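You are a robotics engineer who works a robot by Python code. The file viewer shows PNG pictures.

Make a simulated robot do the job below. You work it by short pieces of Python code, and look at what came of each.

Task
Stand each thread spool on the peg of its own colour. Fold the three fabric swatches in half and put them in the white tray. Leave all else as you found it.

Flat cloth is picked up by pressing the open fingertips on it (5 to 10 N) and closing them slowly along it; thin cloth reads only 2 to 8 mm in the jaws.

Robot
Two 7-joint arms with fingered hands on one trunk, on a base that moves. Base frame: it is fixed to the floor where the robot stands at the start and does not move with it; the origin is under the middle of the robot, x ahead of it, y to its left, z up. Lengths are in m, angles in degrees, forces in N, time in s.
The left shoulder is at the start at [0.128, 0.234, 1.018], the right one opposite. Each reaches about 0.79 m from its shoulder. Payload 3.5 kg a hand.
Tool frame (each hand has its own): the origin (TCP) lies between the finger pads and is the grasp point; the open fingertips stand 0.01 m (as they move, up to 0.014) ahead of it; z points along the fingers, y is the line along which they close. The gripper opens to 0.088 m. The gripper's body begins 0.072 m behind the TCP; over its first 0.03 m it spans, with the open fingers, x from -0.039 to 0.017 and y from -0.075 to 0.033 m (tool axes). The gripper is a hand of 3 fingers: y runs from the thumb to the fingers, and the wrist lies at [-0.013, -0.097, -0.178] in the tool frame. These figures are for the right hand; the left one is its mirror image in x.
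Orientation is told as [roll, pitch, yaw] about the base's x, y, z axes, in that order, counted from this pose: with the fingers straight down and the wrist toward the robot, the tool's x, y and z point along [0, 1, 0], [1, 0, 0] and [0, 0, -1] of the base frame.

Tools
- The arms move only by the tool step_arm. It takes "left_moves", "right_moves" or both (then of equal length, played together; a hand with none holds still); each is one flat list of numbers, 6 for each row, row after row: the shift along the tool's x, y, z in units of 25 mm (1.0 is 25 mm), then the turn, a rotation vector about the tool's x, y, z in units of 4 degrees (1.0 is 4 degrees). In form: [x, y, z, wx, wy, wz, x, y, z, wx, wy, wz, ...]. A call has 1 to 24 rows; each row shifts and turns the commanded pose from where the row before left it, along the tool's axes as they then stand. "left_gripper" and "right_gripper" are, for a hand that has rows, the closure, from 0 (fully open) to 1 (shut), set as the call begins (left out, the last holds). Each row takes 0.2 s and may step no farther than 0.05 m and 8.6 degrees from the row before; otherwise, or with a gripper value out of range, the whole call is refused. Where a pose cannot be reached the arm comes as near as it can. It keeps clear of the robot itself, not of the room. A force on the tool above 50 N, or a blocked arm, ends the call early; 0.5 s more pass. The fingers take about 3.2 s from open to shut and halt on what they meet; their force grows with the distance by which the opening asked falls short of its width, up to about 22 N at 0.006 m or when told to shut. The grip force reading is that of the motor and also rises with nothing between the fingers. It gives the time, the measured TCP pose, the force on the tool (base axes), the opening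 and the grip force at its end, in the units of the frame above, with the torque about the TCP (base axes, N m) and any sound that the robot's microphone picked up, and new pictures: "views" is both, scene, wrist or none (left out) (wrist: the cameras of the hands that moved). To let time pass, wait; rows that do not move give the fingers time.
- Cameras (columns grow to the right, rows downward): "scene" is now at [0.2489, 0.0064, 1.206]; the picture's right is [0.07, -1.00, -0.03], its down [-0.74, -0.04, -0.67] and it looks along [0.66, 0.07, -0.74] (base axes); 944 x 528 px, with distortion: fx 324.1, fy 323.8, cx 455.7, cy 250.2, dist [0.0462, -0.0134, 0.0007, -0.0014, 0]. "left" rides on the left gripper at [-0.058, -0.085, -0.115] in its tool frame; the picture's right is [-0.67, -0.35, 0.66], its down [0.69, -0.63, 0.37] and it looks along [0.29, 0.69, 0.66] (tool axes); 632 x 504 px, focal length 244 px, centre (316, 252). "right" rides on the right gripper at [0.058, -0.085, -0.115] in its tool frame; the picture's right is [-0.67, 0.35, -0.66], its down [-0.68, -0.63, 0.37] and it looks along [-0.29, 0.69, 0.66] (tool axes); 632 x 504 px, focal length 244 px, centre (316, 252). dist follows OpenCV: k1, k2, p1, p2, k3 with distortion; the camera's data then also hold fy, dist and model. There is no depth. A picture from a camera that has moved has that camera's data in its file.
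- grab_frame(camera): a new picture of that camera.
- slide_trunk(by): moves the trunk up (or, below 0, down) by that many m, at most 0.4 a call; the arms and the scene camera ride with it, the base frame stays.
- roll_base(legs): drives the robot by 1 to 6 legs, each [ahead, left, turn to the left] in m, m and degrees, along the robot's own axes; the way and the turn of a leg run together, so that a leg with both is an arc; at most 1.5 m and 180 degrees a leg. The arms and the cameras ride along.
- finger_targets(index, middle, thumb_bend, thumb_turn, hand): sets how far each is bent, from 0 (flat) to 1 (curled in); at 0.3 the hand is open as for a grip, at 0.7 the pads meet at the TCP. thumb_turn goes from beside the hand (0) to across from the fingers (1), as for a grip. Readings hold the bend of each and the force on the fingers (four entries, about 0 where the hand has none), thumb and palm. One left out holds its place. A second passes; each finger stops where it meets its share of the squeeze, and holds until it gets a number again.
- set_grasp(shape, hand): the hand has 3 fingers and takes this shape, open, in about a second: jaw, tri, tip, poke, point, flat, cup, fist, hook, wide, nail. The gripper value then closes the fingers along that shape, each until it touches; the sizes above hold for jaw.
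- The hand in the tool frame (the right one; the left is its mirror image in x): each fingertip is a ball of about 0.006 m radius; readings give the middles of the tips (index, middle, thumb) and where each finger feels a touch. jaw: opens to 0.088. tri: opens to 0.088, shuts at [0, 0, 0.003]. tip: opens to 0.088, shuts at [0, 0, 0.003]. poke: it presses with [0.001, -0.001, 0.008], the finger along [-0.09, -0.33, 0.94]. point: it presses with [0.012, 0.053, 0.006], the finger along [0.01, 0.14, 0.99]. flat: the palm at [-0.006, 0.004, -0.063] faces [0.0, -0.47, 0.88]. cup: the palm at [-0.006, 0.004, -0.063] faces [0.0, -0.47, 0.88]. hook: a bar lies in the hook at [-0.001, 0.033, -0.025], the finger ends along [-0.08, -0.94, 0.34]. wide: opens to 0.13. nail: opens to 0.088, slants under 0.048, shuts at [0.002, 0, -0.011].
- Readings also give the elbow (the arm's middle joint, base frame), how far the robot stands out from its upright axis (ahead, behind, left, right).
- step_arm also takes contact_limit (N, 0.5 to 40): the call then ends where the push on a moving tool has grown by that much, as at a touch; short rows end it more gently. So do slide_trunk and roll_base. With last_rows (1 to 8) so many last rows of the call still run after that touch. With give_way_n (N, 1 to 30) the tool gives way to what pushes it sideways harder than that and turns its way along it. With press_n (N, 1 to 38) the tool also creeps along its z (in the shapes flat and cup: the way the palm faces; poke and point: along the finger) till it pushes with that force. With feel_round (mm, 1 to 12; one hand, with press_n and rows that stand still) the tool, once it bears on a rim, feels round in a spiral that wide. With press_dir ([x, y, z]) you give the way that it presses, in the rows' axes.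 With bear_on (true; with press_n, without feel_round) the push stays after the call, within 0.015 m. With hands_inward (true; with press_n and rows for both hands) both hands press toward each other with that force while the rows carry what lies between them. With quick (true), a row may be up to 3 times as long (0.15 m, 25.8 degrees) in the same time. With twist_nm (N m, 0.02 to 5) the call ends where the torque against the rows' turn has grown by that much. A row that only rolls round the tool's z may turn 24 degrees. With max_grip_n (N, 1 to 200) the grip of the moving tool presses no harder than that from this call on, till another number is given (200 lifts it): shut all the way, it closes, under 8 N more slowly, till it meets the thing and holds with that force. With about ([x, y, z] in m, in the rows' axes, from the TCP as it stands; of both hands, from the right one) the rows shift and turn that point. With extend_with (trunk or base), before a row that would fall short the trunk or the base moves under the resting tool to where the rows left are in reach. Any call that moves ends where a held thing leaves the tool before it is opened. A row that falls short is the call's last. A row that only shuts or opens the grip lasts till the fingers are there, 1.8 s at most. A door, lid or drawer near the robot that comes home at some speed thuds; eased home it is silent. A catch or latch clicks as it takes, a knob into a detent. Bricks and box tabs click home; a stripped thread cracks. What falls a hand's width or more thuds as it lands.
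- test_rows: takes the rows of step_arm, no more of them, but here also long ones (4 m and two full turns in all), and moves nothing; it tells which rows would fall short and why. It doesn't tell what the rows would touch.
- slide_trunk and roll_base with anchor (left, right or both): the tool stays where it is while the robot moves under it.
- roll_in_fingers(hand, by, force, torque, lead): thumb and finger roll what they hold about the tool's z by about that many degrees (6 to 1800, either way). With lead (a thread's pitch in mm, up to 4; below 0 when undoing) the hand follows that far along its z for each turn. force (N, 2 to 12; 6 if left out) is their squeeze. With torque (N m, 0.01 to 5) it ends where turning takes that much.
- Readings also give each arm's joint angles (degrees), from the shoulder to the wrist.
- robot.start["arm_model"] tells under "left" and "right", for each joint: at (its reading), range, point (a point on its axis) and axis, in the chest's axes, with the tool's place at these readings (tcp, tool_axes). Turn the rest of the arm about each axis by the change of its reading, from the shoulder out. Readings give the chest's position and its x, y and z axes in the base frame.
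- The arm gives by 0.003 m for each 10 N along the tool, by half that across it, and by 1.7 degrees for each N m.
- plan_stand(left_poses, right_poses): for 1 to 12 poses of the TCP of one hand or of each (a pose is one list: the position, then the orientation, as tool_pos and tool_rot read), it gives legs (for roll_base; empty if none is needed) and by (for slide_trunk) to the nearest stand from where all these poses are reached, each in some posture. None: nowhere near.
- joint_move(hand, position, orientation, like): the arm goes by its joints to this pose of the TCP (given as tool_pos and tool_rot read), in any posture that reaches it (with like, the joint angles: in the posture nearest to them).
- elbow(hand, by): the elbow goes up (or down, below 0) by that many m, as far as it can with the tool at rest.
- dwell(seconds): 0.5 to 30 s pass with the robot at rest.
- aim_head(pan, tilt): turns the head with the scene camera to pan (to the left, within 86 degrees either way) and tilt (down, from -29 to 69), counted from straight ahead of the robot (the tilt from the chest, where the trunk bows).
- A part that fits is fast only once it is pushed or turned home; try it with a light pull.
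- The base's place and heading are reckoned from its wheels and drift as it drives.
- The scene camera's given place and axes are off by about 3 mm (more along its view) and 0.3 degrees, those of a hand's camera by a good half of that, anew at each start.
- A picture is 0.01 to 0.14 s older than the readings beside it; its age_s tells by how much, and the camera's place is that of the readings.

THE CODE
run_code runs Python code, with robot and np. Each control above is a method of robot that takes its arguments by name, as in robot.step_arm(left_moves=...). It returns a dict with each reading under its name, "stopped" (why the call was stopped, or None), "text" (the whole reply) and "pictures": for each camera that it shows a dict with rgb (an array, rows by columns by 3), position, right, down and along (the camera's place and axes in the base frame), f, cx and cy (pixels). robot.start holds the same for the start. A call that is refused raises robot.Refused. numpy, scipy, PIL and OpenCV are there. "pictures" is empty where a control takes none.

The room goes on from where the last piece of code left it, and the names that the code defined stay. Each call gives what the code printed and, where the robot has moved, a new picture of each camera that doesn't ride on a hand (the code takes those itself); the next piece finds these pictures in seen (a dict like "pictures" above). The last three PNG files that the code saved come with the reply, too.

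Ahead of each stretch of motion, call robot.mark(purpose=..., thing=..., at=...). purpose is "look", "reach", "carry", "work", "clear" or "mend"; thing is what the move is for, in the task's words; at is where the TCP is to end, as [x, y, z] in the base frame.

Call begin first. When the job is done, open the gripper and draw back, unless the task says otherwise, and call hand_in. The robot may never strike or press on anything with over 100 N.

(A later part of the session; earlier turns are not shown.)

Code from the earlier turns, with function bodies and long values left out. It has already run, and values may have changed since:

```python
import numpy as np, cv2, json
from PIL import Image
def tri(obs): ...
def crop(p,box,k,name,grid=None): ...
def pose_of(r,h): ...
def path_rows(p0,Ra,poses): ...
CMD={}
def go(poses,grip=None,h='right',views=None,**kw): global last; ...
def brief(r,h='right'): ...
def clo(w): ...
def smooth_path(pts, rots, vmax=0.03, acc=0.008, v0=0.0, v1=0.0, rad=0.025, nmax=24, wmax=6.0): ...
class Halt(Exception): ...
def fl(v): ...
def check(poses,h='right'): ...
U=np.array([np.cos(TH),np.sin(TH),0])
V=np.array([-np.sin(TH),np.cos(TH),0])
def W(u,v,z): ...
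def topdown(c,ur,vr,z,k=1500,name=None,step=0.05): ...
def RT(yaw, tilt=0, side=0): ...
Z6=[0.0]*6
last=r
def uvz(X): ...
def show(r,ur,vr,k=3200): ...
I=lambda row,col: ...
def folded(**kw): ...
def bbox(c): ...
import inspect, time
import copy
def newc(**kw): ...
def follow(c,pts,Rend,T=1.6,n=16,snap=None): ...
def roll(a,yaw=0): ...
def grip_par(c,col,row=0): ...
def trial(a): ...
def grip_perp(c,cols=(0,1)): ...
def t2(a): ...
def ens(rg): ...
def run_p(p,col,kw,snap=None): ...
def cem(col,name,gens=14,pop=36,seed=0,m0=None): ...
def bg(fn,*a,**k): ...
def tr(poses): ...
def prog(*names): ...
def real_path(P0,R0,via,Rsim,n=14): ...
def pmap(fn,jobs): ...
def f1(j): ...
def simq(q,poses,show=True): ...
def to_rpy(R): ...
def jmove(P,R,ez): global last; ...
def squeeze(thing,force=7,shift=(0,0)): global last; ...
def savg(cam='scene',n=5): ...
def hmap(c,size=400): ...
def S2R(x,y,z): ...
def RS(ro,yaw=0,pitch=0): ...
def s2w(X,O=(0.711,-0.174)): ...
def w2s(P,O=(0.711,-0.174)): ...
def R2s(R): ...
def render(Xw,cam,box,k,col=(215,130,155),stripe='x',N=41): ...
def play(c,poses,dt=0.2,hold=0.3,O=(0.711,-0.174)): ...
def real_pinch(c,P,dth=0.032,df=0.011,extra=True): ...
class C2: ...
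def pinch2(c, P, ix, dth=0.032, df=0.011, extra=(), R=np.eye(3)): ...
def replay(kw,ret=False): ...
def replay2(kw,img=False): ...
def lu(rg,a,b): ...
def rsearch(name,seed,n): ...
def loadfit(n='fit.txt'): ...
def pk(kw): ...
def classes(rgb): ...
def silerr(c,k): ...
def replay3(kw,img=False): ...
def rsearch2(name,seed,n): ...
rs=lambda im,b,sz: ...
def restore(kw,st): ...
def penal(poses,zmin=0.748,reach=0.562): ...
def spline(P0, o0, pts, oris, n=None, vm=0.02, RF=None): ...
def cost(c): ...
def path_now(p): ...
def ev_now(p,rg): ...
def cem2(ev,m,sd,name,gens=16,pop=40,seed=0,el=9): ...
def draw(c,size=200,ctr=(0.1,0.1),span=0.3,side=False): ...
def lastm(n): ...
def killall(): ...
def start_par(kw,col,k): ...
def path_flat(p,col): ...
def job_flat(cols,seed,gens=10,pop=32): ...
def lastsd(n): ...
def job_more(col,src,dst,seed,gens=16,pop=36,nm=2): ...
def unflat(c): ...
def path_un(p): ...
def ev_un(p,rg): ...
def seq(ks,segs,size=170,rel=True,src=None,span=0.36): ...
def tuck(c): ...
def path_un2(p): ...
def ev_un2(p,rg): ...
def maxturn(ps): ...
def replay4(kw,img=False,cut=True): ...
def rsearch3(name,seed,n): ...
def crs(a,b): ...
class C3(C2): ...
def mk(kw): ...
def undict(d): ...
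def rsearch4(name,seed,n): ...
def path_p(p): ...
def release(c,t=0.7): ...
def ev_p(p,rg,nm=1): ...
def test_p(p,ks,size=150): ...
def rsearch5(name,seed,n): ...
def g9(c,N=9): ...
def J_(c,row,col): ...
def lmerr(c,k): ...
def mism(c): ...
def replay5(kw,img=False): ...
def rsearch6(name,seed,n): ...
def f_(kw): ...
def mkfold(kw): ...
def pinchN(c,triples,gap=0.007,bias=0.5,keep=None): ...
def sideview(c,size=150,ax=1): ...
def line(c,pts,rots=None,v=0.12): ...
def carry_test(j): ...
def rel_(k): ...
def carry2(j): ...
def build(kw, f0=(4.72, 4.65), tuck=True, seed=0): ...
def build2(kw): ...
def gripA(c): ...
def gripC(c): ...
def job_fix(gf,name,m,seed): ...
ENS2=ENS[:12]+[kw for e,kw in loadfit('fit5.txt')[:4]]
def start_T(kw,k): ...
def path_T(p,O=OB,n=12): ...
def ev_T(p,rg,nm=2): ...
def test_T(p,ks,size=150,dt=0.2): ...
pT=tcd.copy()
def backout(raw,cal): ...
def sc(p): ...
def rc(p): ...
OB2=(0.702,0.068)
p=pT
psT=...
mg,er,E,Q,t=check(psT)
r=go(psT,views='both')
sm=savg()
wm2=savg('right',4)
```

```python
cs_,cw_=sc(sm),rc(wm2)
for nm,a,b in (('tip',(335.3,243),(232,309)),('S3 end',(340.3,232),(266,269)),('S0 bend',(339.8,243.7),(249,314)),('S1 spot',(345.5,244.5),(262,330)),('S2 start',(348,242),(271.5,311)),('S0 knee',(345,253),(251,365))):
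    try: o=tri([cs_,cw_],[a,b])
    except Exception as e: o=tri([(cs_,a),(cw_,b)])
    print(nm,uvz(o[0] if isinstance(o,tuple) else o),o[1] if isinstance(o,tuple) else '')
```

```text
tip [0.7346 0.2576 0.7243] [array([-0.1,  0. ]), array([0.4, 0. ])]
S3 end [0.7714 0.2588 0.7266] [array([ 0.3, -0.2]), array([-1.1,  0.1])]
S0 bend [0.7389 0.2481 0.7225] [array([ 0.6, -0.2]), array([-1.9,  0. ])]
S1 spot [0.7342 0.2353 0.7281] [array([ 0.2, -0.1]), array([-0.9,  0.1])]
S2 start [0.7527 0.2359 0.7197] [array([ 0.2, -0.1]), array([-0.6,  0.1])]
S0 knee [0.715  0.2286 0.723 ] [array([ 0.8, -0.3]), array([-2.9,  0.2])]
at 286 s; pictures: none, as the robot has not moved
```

```python
p0,Ra=CMD['right']; P=W(0.7595,0.2465,0.736)
ps=smooth_path([p0,W(0.7595,0.2465,0.754),P],[(0,Ra),(0.6,RT(0))],vmax=0.008,acc=0.003,rad=0.01); print(len(ps))
robot.mark(purpose='mend',thing='re-grip blue fabric swatch',at=fl([P[0],P[1],0.73]))
r=go(ps,grip=clo(0.023),views='both'); brief(r); show(r,(0.69,0.83),(0.17,0.31),k=5500)
```

```text
7
t 288.3 stop None pos [0.7227, 0.3388, 0.7362] [0.1, -0.1, 7.3] err [-0.2 -0.4  0.2] F [0.0, -0.5, 0.1] w 0.024 gf 0.2 [0.1, 0.0, 0.0, 0.1, 0.0, 0.1] 
   q [56.4, 62.5, -31.7, 81.4, 65.7, -104.5, 113.2] elb [0.586, 0.025, 0.912] tips [[0.0055, 0.0166, 0.0037], [-0.0087, 0.017, 0.0034], [-0.0011, -0.0174, 0.003]]
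at 288 s; pictures: scene, c.png, b.png, a.png
```

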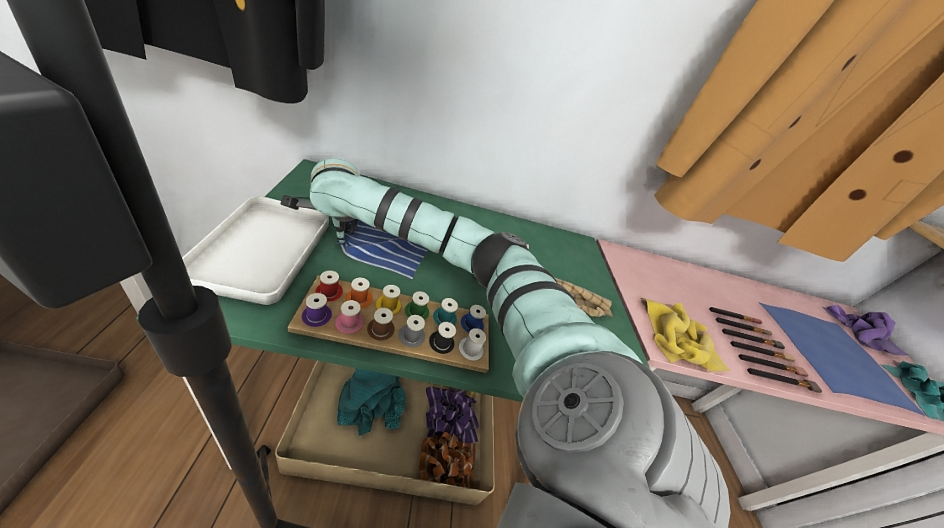

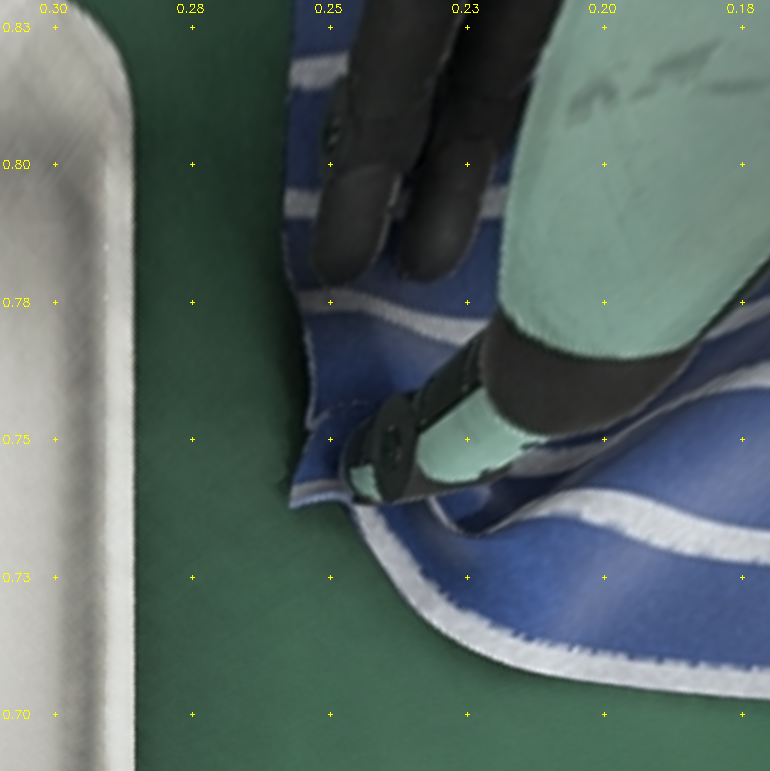

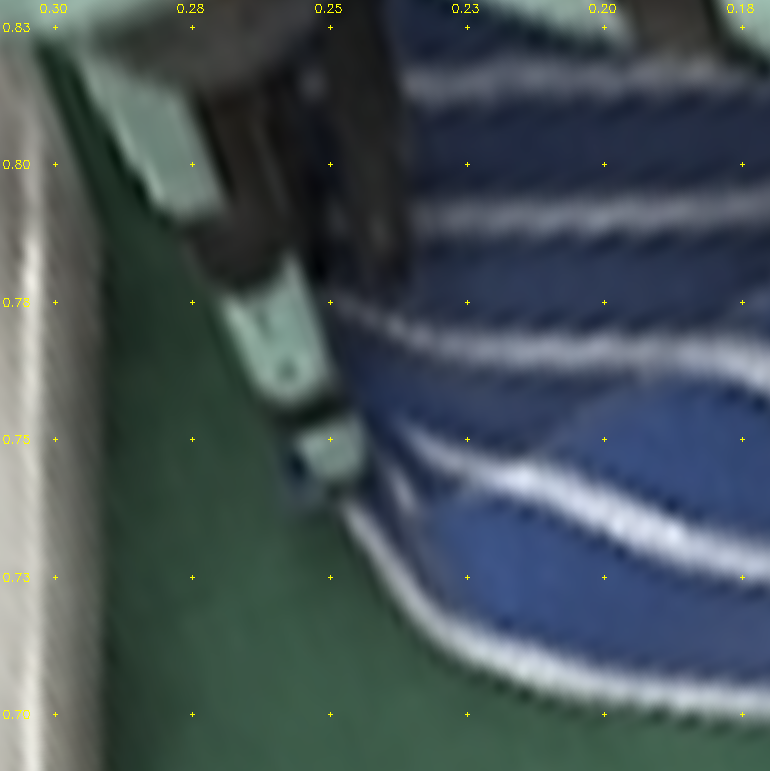

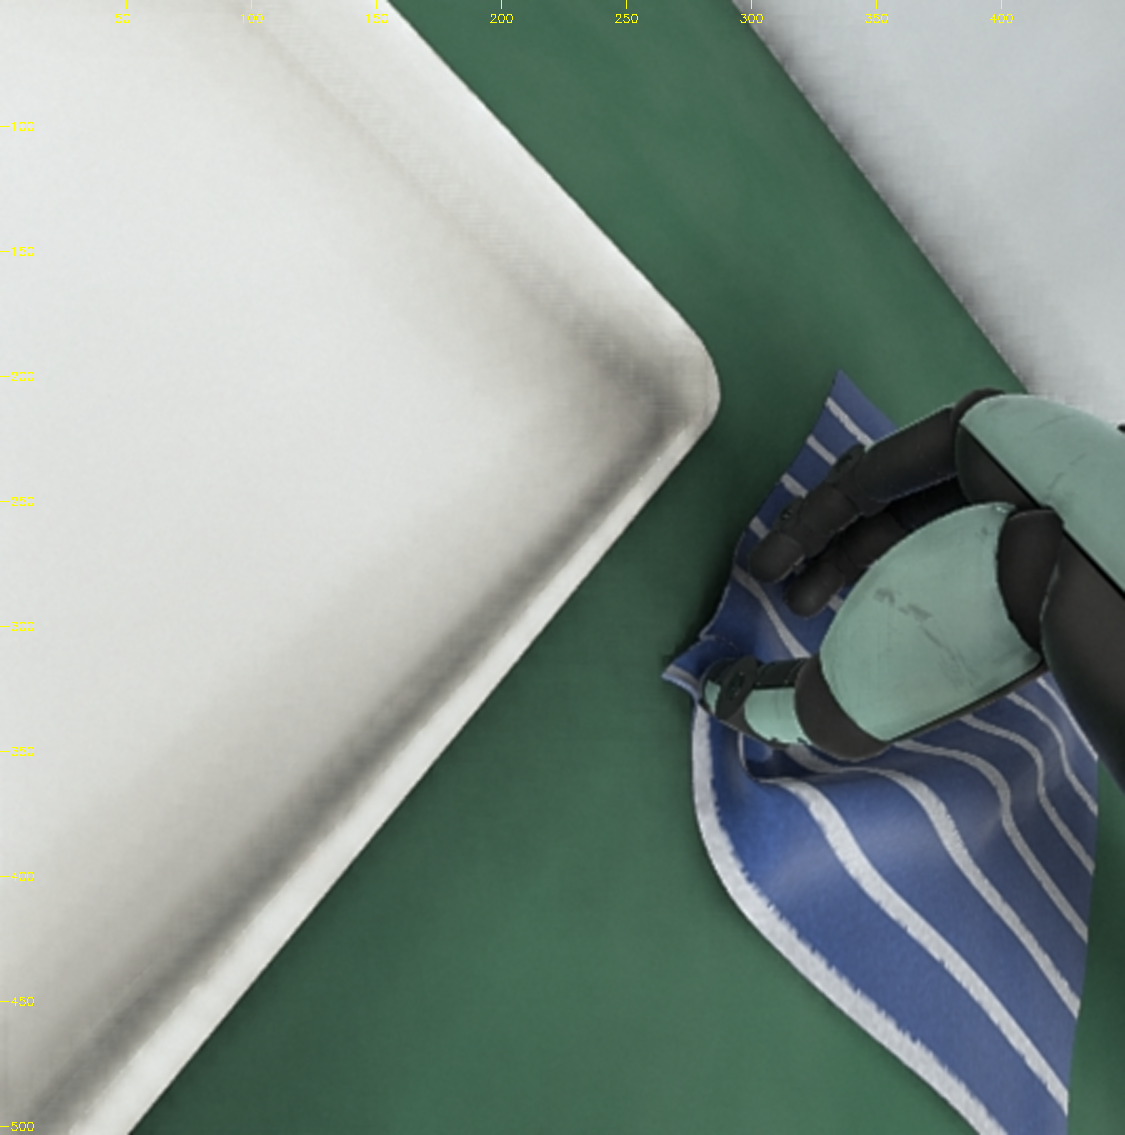

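```python
def squeeze(thing,force=7,shift=(0,0),grip=14,rows=7,purpose='work'):
    global last
    P,R=CMD['right']; P2=P+shift[0]*U+shift[1]*V; robot.mark(purpose=purpose,thing='pinch '+thing,at=fl([P2[0],P2[1],0.729]))
    r=robot.step_arm(right_moves=path_rows(P,R,[(P2,R)])+Z6,press_n=force); last=r; z1=r['right_tool_pos'][2]; f1=r['right_contact_force']
    r=robot.step_arm(right_moves=Z6*rows,press_n=force,right_gripper=1.0,max_grip_n=grip,views='both'); last=r
    CMD['right']=(pose_of(r,'right')[0]-[0,0,0.003*force/7],R); print('pressed at z',z1,f1); brief(r)
    return r
r=squeeze('blue fabric swatch',force=6,shift=(-0.003,0),rows=5,purpose='mend'); show(r,(0.68,0.93),(0.03,0.31),k=3200); print(r['text'])
```

```text
pressed at z 0.7318 [-0.1, -0.9, -0.9]
t 291.9 stop None pos [0.7205, 0.3379, 0.73] [0.0, -0.3, 7.2] err [0.  0.  2.6] F [2.2, -2.6, 6.3] w 0.0041 gf 14.0 [0.0, 0.1, 0.0, 0.0, 0.0, 0.0] 
   q [55.9, 61.9, -32.1, 81.3, 64.7, -104.0, 113.5] elb [0.5839, 0.025, 0.908] tips [[0.0058, 0.0048, 0.0021], [-0.0086, 0.0024, 0.0025], [0.0011, -0.0079, 0.0005]]
time_s: 291.9
left_tool_pos: [0.1194, 0.646, 0.8853]
left_tool_rot: [-0.1, 0.1, 74.6]
left_contact_force: [-0.9, 0.2, 0.2]
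left_mean force: [-0.87, 0.09, 0.1]
left_wrist_torque: [-0.1, -0.05, -0.25]
left_width: 0.0876
left_finger_force: 0.2
left_shape: jaw
left_bend: [0.3, 0.3, 0.3, 0.97]
left_finger forces: [0.0, 0.1, 0.0, 0.0, 0.0, 0.1]
left_fingertips: [[-0.0053, 0.0492, 0.0025], [0.0088, 0.0502, 0.0028], [-0.0002, -0.0502, 0.0012]]
left_joint angles: [89.8, 63.0, -55.5, 94.6, 87.2, -97.0, 90.0]
left_elbow: [-0.187, 0.456, 1.019]
right_tool_pos: [0.7205, 0.3379, 0.73]
right_tool_rot: [0.0, -0.3, 7.2]
right_contact_force: [2.2, -2.6, 6.3]
right_mean force: [2.18, -0.88, 5.15]
right_wrist_torque: [0.05, -0.1, 0.14]
right_width: 0.0041
right_finger_force: 14.0
right_shape: jaw
right_bend: [0.71, 0.71, 0.66, 1.0]
right_finger forces: [0.0, 0.1, 0.0, 0.0, 0.0, 0.0]
right_fingertips: [[0.0058, 0.0048, 0.0021], [-0.0086, 0.0024, 0.0025], [0.0011, -0.0079, 0.0005]]
right_joint angles: [55.9, 61.9, -32.1, 81.3, 64.7, -104.0, 113.5]
right_elbow: [0.5839, 0.025, 0.908]
right joints allow a turn about the tool's z of: [70.0, -120.0]
trunk travel left (down, up): [-0.108, 0.347]
robot x, y, heading: [0.0394, -0.0522, 65.3]
stands out: [0.73, 0.26, 0.49, 0.53]
chest position: [0.0698, 0.01, 1.0181]
chest axes: [[0.3978, 0.8621, -0.314], [-0.908, 0.4191, 0.0003], [0.1318, 0.285, 0.9494]]
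head pan, tilt: [-55.1, 29.9]
at 292 s; pictures: scene, c.png, b.png, a.png
```

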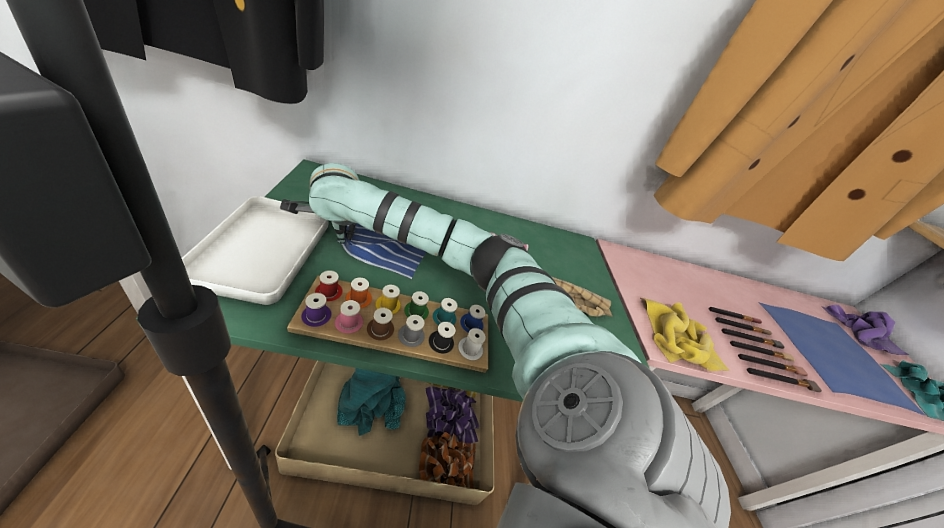

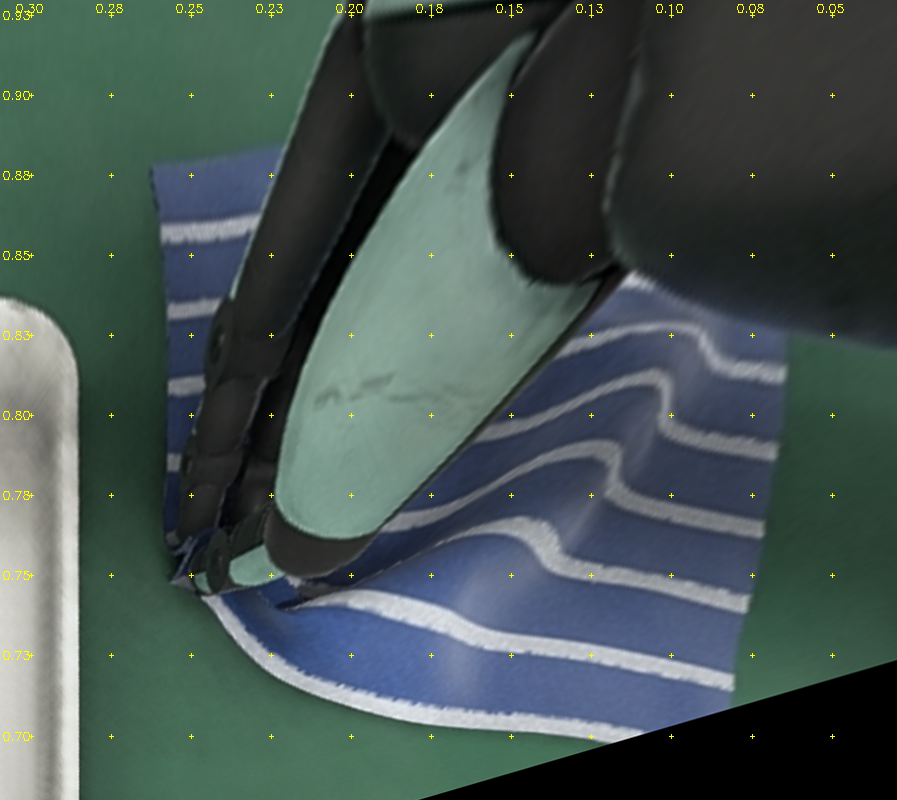

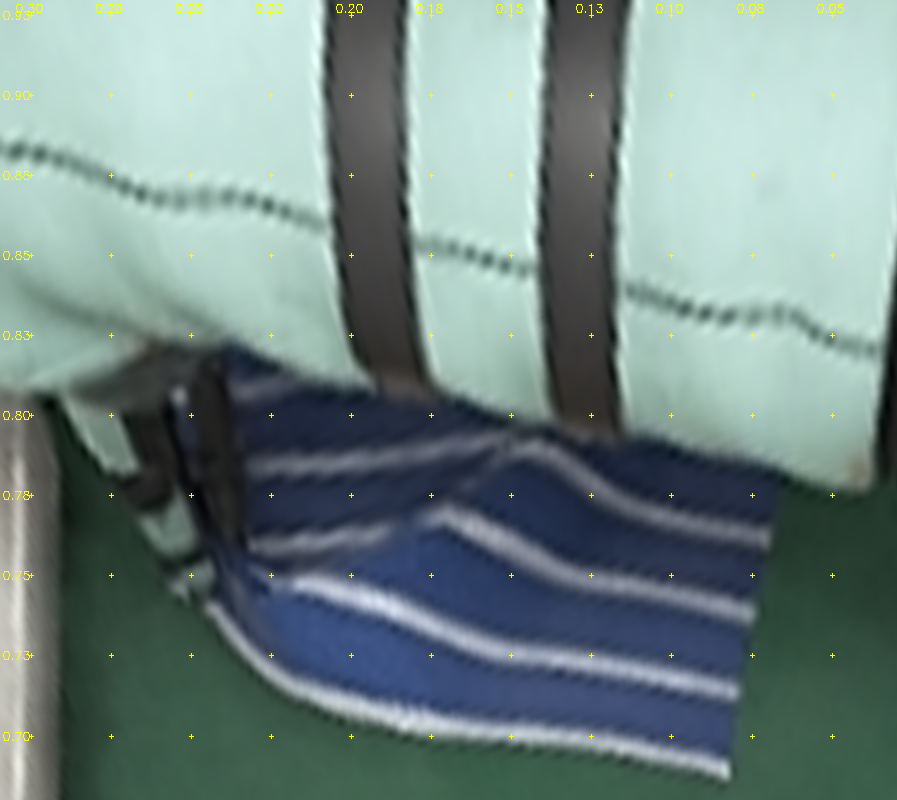

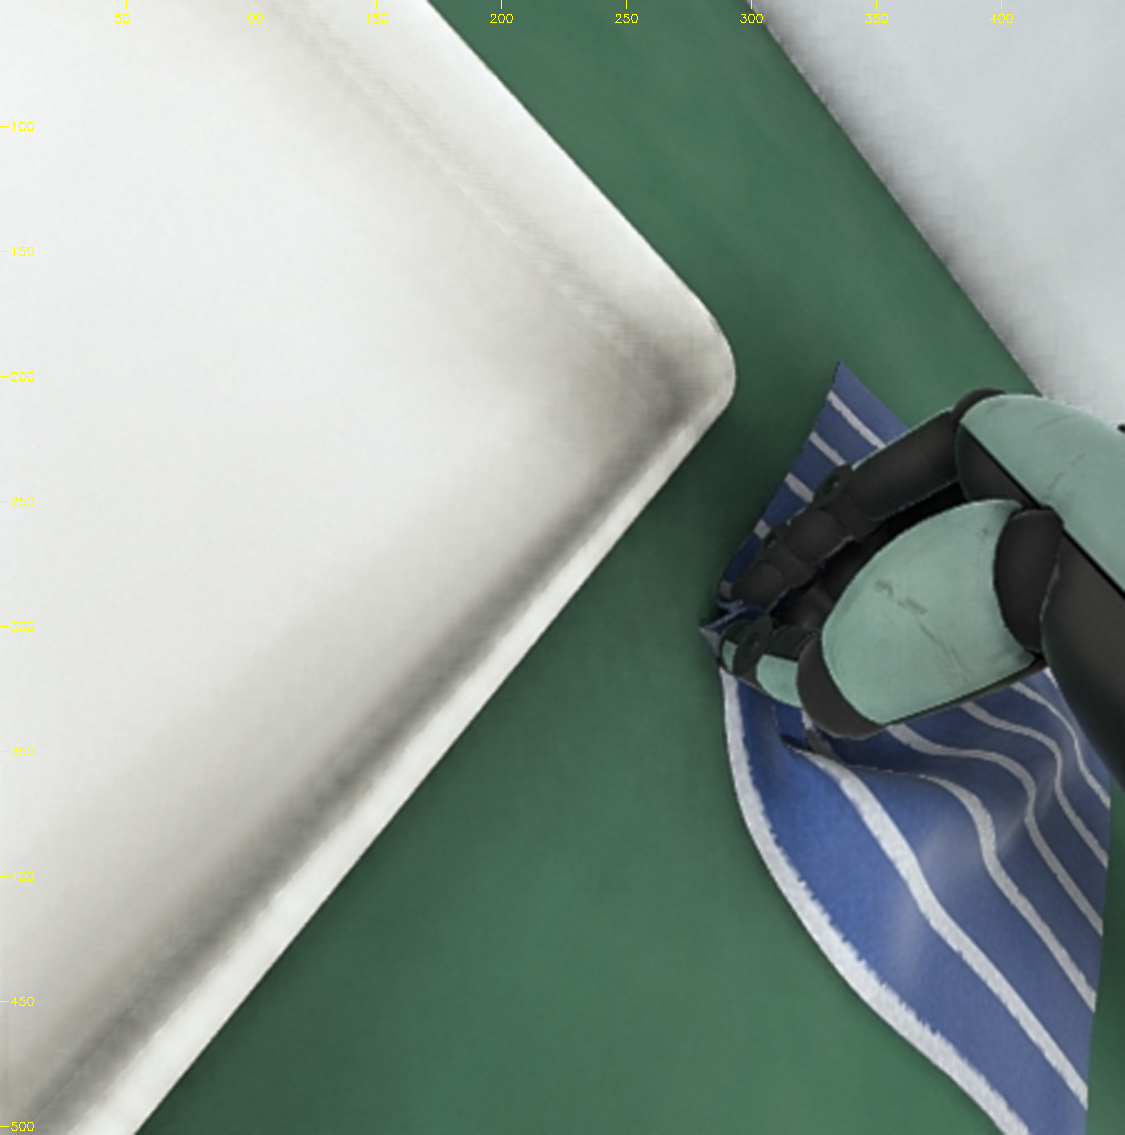

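```python
OB=(0.709,0.052); PB0=CMD['right'][0].copy(); print(w2s(PB0,OB))
def start_B(kw,k):
    c=mk(kw); ix=[I(0,8),I(0,7),I(0,6)]; pinch2(c,[0.189,0.031,0.0104],ix,df=0.026,dth=0.017)
    P=w2s(PB0,OB)+[0,0,0.0026]; c.P=P.copy(); ix=ix+[I(0,5)]; c.keep(ix); z=-P[2]
    tgt=np.array([[0.009,-0.008,z],[0.009,-0.003,z+0.0245],[0.009,0.001,z+0.001],[0.009,0.014,z+0.021]]) if k%2 else np.array([[0.009,-0.008,z],[0.009,-0.016,z+0.0235],[0.009,0.009,z+0.0235],[0.009,0.006,z]])
    c.move(P,t=0.6,loc=tgt); c.move(P,t=0.2)
    c.keep(ix[:3] if k%2 else [ix[0],ix[3]]+([ix[1]] if k%4 else [])); c.move(P,t=0.2); return c
SB=[undict(d) for d in pmap(lambda a:start_B(*a).__dict__,[(kw,k) for k,kw in enumerate(ENS2)])]
print([uvz(s2w(SB[k].x[j],OB))[:2] for k in (0,1) for j in (I(8,8),I(0,0),I(8,4))])
def path_B(p,n=13): return spline(PB0,(0,0,0),s2w(np.reshape(p[:12],(4,3)),OB),{1:p[12:15],3:p[15:18]},n=n)
def ev_B(p,rg,nm=1):
    ps=path_B(p); pe=penal(ps,zmin=0.79); out=[]
    if pe>0.02: return 200+pe*1000
    for k in rg.choice(len(SB),nm,replace=False):
        c=copy.deepcopy(SB[k]); play(c,ps,dt=0.2,hold=0.3,O=OB); c.settle(0.7); out.append(cost(c))
    return np.mean(out)+pe*2000+0.3*max(0,p[16]-28)
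m0=pT.copy(); m0[[0,3,6,9]]+=0.012; m0[[1,10]]+=0.006
sd3=[0.01,0.01,0.01, 0.012,0.02,0.012, 0.014,0.016,0.01, 0.01,0.012,0.008, 10,10,6,8,10,7]
pids=[bg(cem2,ev_B,m0,sd3,'bC.txt',gens=9,pop=36,seed=25,el=10),bg(cem2,ev_B,m0,sd3,'bD.txt',gens=9,pop=36,seed=26,el=10)]
Image.fromarray(np.hstack([draw(c,230) for c in SB[:6]])).save('a.png')
time.sleep(240); prog('bC.txt','bD.txt')
```

```text
[0.1935 0.048  0.0079]
[array([0.7063, 0.0578]), array([0.8928, 0.2619]), array([0.8077, 0.0555]), array([0.7058, 0.0593]), array([0.9062, 0.2578]), array([0.8067, 0.0568])]
bC.txt [(0, 49, 25), (1, 35, 19), (2, 50, 23), (3, 52, 20), (4, 46, 19)]
    [0.176, 0.0626, 0.0404, 0.1235, 0.097, 0.0468, 0.0813, 0.1103, 0.0612, 0.047, 0.0419, 0.0451, 16.0024, 3.5843, -8.8355, 42.6325, 25.0541, -19.0074] 
    [0.0083, 0.0066, 0.0098, 0.0138, 0.0186, 0.011, 0.0115, 0.0141, 0.0078, 0.0076, 0.008, 0.0091, 8.532, 6.6063, 6.8458, 9.5724, 6.6063, 5.2577]
bD.txt [(0, 54, 20), (1, 46, 20), (2, 48, 18), (3, 36, 14), (4, 40, 17)]
    [0.1729, 0.0615, 0.0561, 0.13, 0.0665, 0.0546, 0.0679, 0.0947, 0.0654, 0.0392, 0.045, 0.0473, 29.062, -11.2974, -3.5786, 40.9244, 19.8715, -19.1998] 
    [0.0084, 0.0094, 0.0097, 0.0103, 0.0157, 0.0094, 0.0189, 0.0116, 0.01, 0.0088, 0.0055, 0.0051, 10.5008, 8.6226, 4.9081, 5.4153, 7.6764, 6.3778]
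at 292 s; pictures: a.png
```

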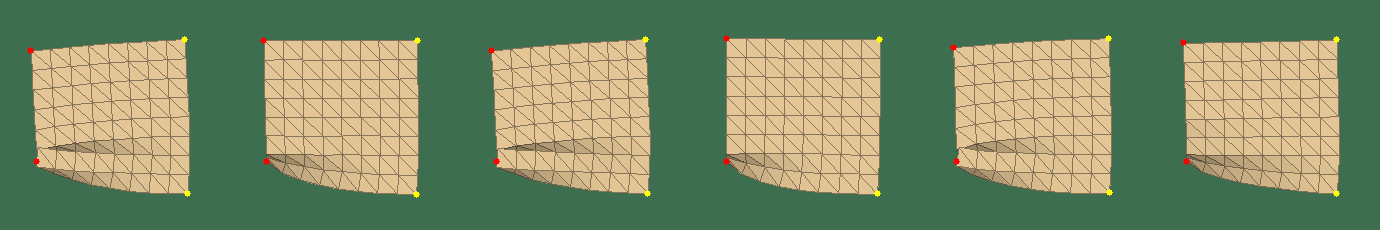

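```python
time.sleep(220); prog('bC.txt','bD.txt'); killall()
pB=(np.array(lastm('bC.txt'))+np.array(lastm('bD.txt')))/2; ps=path_B(pB)
def one(k,size=150):
    c=copy.deepcopy(SB[k]); play(c,ps[:8],hold=0,O=OB); a0=draw(c,size); play(c,ps[8:],hold=0.5,O=OB); a=draw(c,size); c.settle(0.9); return np.vstack([a0,a,draw(c,size)]),mism(c)
res=pmap(one,list(range(16))); m=np.array([x[1] for x in res]); print(pB.round(3),m[:,0].round(),m[:,1].round()); Image.fromarray(np.hstack([x[0] for x in res[:5]+res[-4:]])).save('a.png')
mg,er,E,Q,t=check(ps); print(maxturn(ps),mg,er,t,uvz(E[E[:,2].argmin()]))
```

```text
bC.txt [(0, 49, 25), (1, 35, 19), (2, 50, 23), (3, 52, 20), (4, 46, 19), (5, 38, 18), (6, 36, 18), (7, 43, 17), (8, 35, 15)]
    [0.173, 0.0592, 0.0397, 0.1231, 0.0826, 0.054, 0.081, 0.1084, 0.0628, 0.0402, 0.0453, 0.0438, 15.8779, 4.0227, -7.4482, 41.4051, 23.0668, -18.2578] 
    [0.0073, 0.0057, 0.0075, 0.011, 0.0174, 0.0074, 0.0085, 0.0109, 0.0079, 0.0071, 0.0053, 0.0069, 8.3755, 4.8467, 6.3188, 7.0699, 5.1325, 3.9748]
bD.txt [(0, 54, 20), (1, 46, 20), (2, 48, 18), (3, 36, 14), (4, 40, 17), (5, 32, 14), (6, 37, 15), (7, 28, 13), (8, 22, 11)]
    [0.1661, 0.0608, 0.0543, 0.1311, 0.0728, 0.0589, 0.0591, 0.0893, 0.0607, 0.0414, 0.0483, 0.0524, 28.1207, -8.1443, -6.3473, 45.081, 18.895, -20.1287] 
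    [0.008, 0.0077, 0.0068, 0.0076, 0.0095, 0.0092, 0.0165, 0.0088, 0.0083, 0.006, 0.0044, 0.0046, 7.9041, 9.6308, 4.8812, 4.7847, 6.5571, 6.6918]
[  0.17    0.06    0.047   0.127   0.078   0.056   0.07    0.099   0.062   0.041   0.047   0.048  21.999  -2.061  -6.898  43.243  20.981 -19.193] [35.  2. 21.  8. 50.  4. 16. 11. 55. 12. 18.  9. 40. 12. 14. 11.] [44.  3. 36.  9. 61.  6. 29. 16. 65. 17. 29. 11. 72. 24. 29. 20.]
6.311134537007439 31.153210354602606 1.797162031058907e-07 every row is in reach [ 0.5847 -0.0579  0.9124]
at 292 s; pictures: scene, a.png
```

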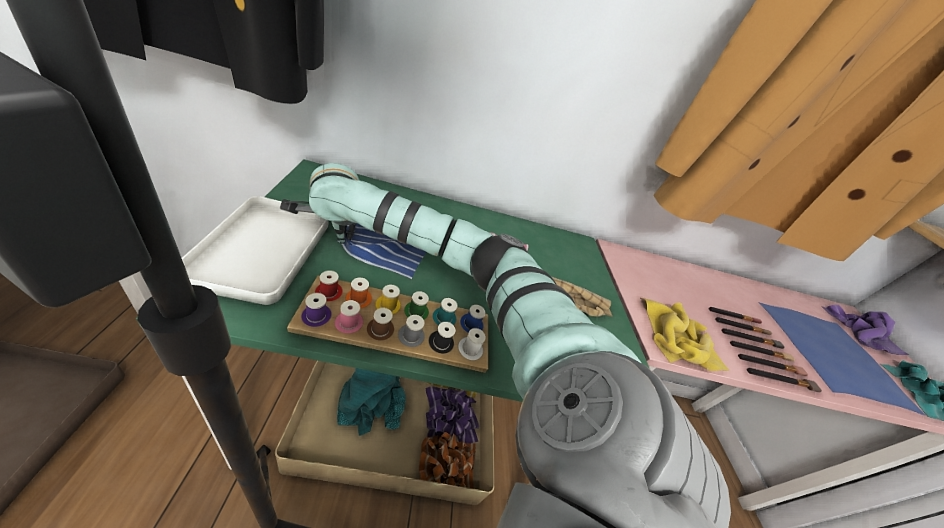

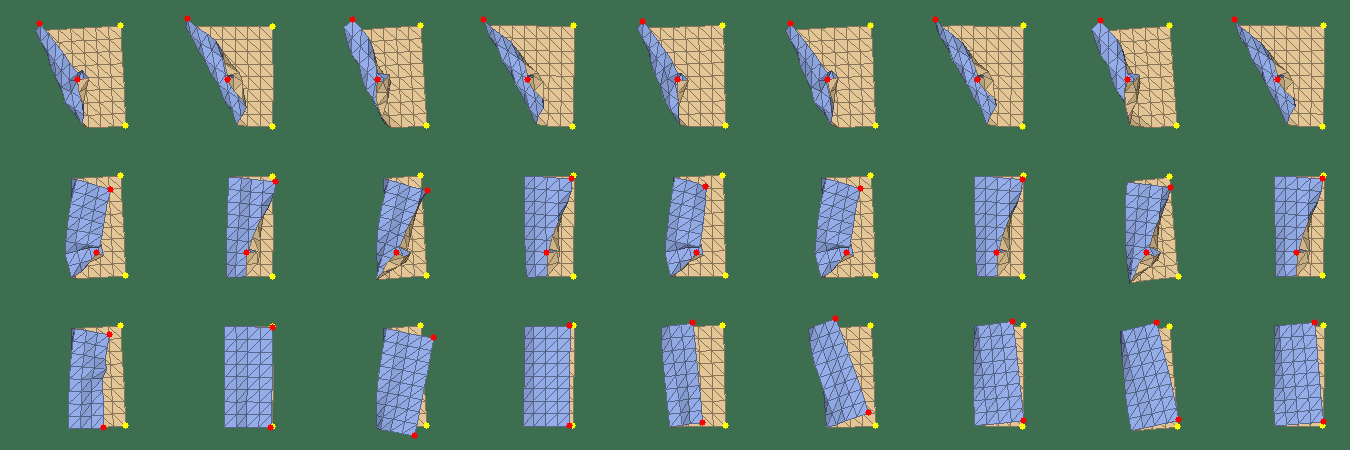

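```python
killall(); print(uvz(CMD['right'][0]))
pB2=pB.copy(); pB2[[3,6,9]]+=[0.006,0.008,0.012]; pB2[[4,7,10]]-=[0.002,0.004,0.006]
psB=path_B(pB2); mg,er,E,Q,t=check(psB); print(maxturn(psB),mg,er,t)
if maxturn(psB)>8.5 or 'every' not in t or mg<8: raise Halt('x')
robot.mark(purpose='work',thing='fold blue fabric swatch',at=fl(psB[-1][0]))
r=go(psB[:9],views='both'); brief(r); print(uvz(CMD['right'][0]))
def look(r,sb,ur,vr,wb=(60,100,470,504)):
    global sm
    sm=savg(); crop(sm,sb,9,'b.png',25); crop(r['pictures']['right'],wb,2.7,'a.png',25); topdown(rc(r['pictures']['right']),ur,vr,0.725,3200,'c.png',step=0.025)
look(r,(340,190,460,290),(0.66,0.95),(0.0,0.30))
```

```text
[0.757  0.2455 0.7274]
6.209523753017818 28.43608044574691 2.1179362886843135e-07 every row is in reach
t 294.0 stop None pos [0.7791, 0.2254, 0.7803] [34.5, 13.2, 1.2] err [-0.6  1.  -0.4] F [0.1, 0.3, -1.5] w 0.0024 gf 13.6 [0.1, 0.0, 0.0, 0.1, 0.0, 0.0] 
   q [9.9, 83.3, 4.3, 91.8, 80.3, -58.7, 106.4] elb [0.589, -0.146, 0.966] tips [[0.0054, 0.0049, 0.0027], [-0.0072, 0.0017, 0.0041], [0.0007, -0.0076, 0.0028]]
[0.8016 0.1256 0.7807]
at 294 s; pictures: scene, b.png, a.png, c.png
```

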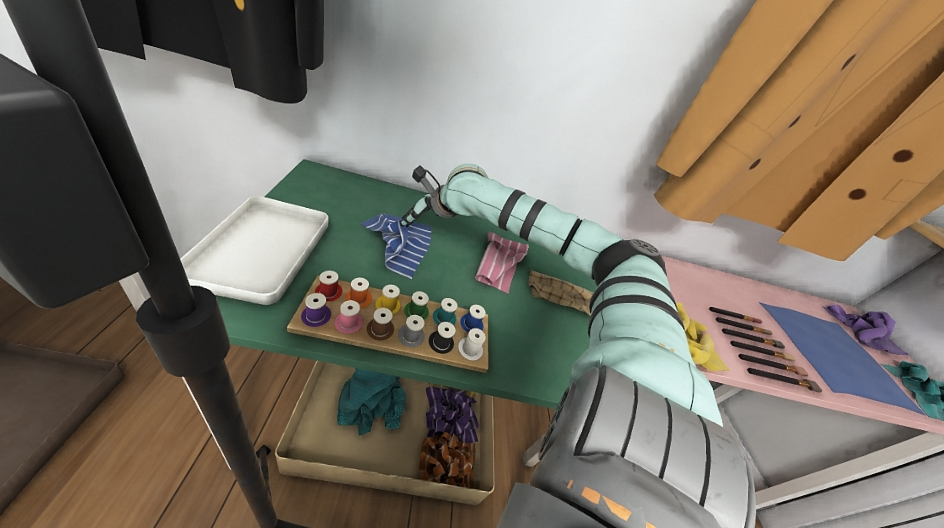

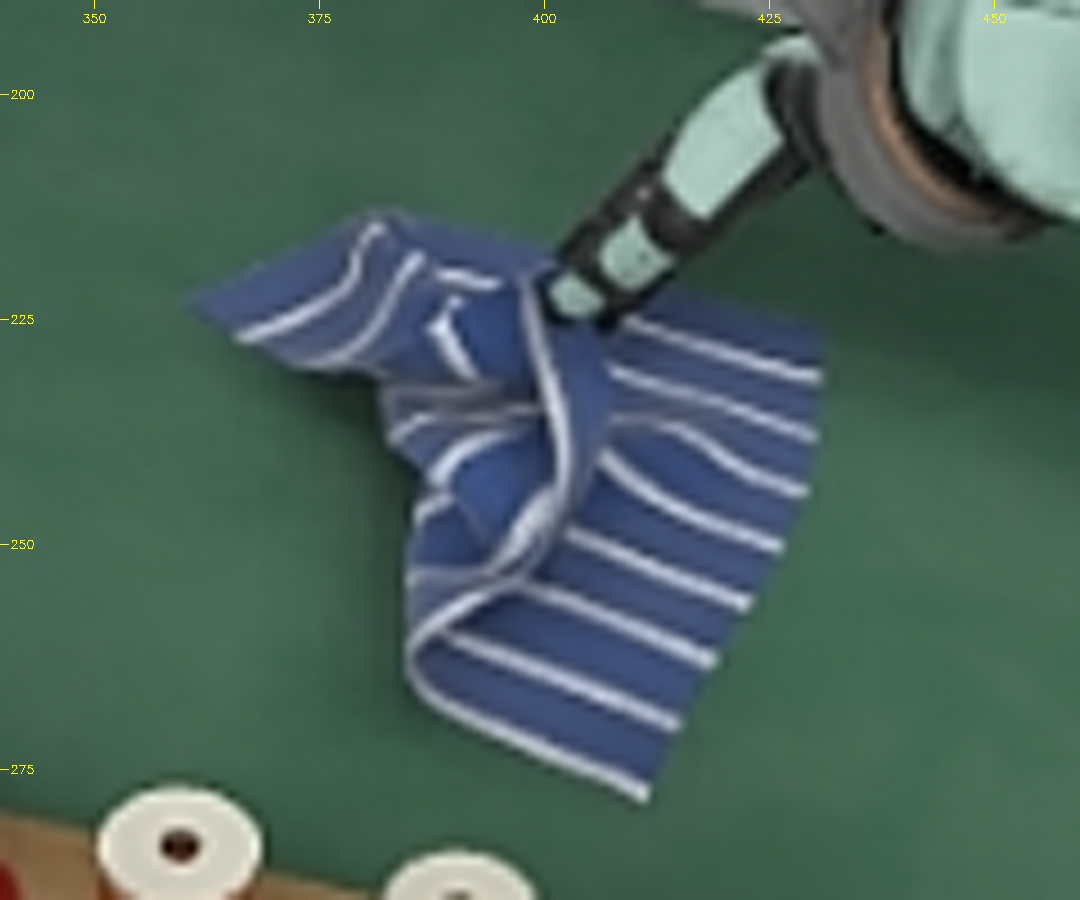

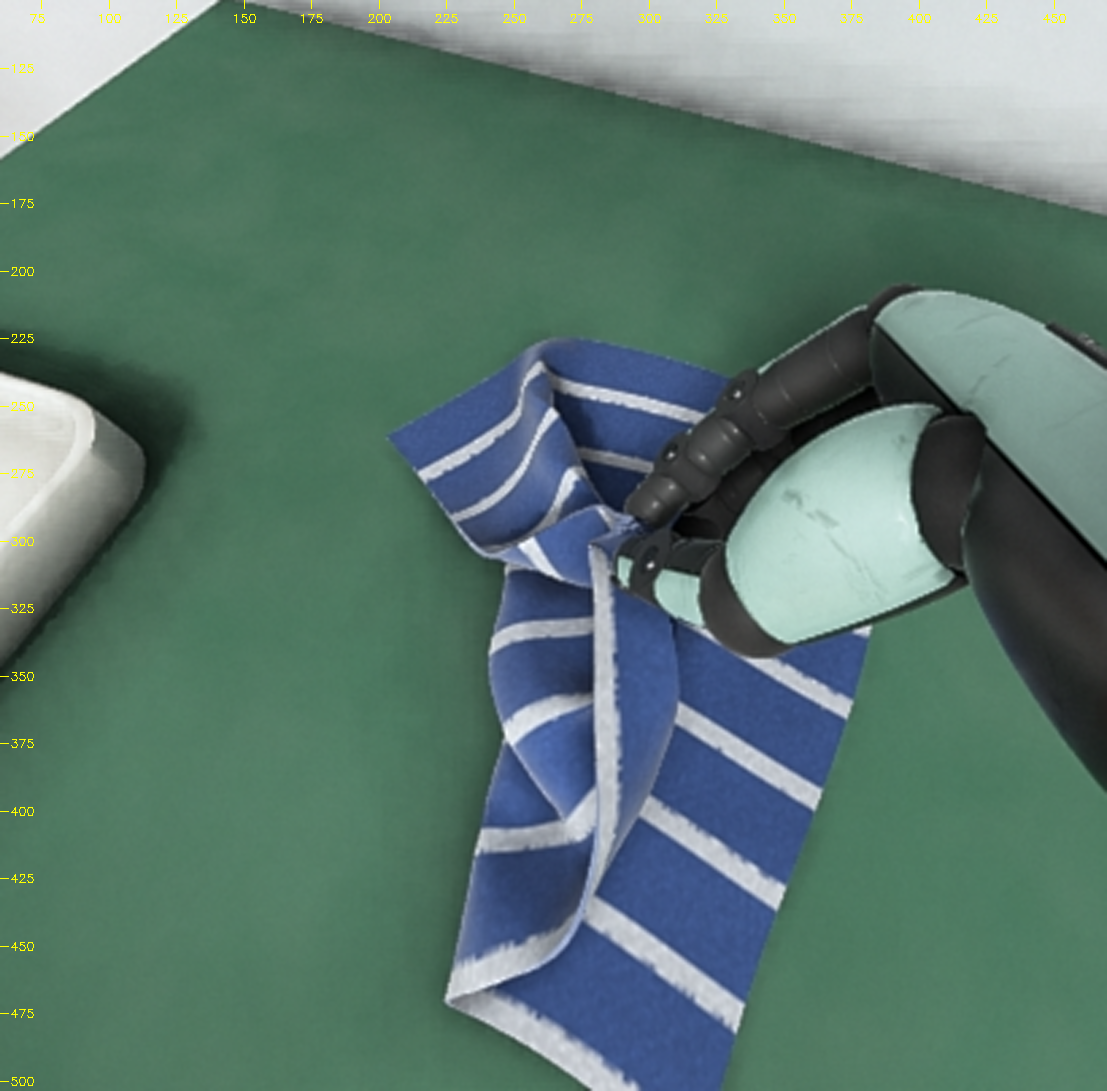

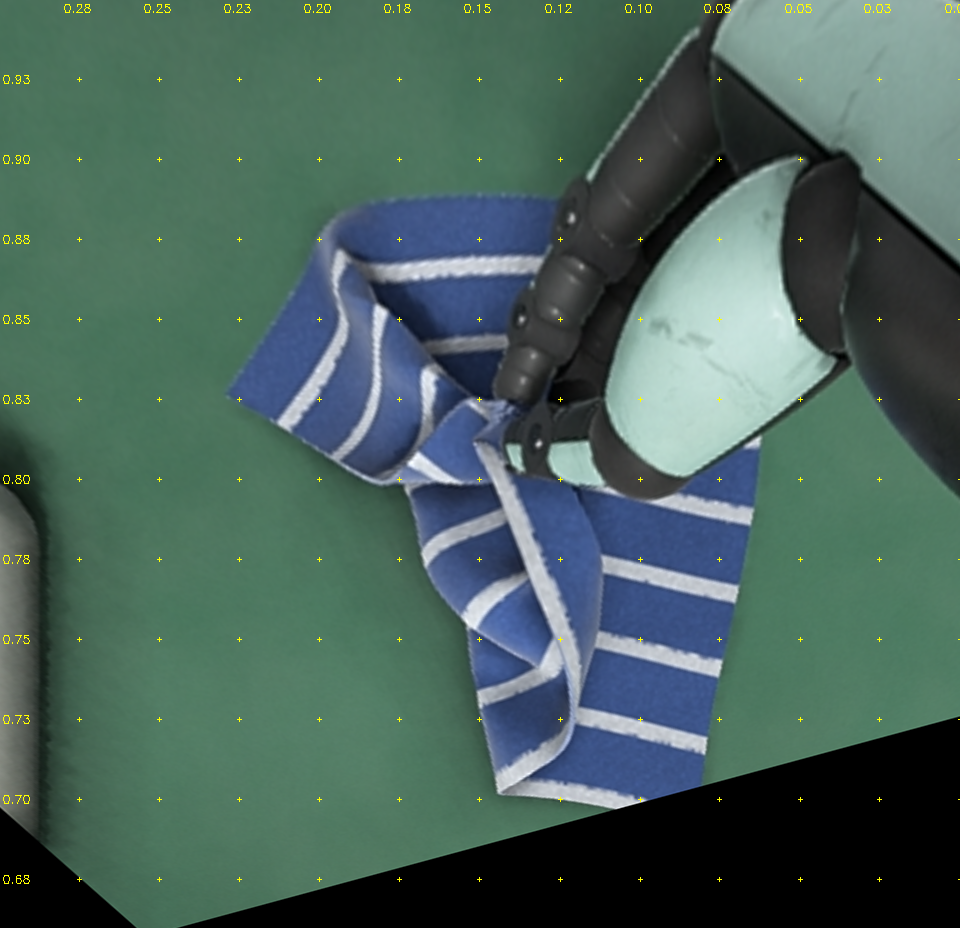

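```python
p0,Ra=CMD['right']
ps=smooth_path([p0,W(0.765,0.152,0.806),W(0.742,0.166,0.812)],[(0,Ra),(1,RS(48,8,-12))],vmax=0.02,acc=0.007,rad=0.02)
mg,er,E,Q,t=check(ps); print(len(ps),maxturn(ps),mg,er,t,uvz(E[-1]),Q[-1].round(0))
if maxturn(ps)>8.5 or 'every' not in t or mg<8: raise Halt('x')
robot.mark(purpose='work',thing='fold blue fabric swatch',at=fl(ps[-1][0]))
r=go(ps,views='both'); brief(r)
look(r,(340,190,460,290),(0.66,0.95),(0.0,0.30))
```

```text
7 3.4033467367398678 34.046691351752216 2.1557435828857944e-07 every row is in reach [ 0.5539 -0.2365  0.9442] [  4.  78.  12. 110.  62. -60. 133.]
t 296.3 stop None pos [0.7146, 0.2581, 0.8111] [47.9, 11.9, -0.6] err [-0.9  1.  -0.9] F [1.2, 1.5, -1.3] w 0.0024 gf 13.9 [0.0, 0.0, 0.0, 0.0, 0.1, 0.0] 
   q [3.8, 77.5, 11.9, 110.1, 61.5, -60.2, 132.6] elb [0.578, -0.165, 0.94] tips [[0.0054, 0.0049, 0.0027], [-0.0072, 0.0017, 0.0041], [0.0007, -0.0076, 0.0028]]
at 296 s; pictures: scene, b.png, a.png, c.png
```

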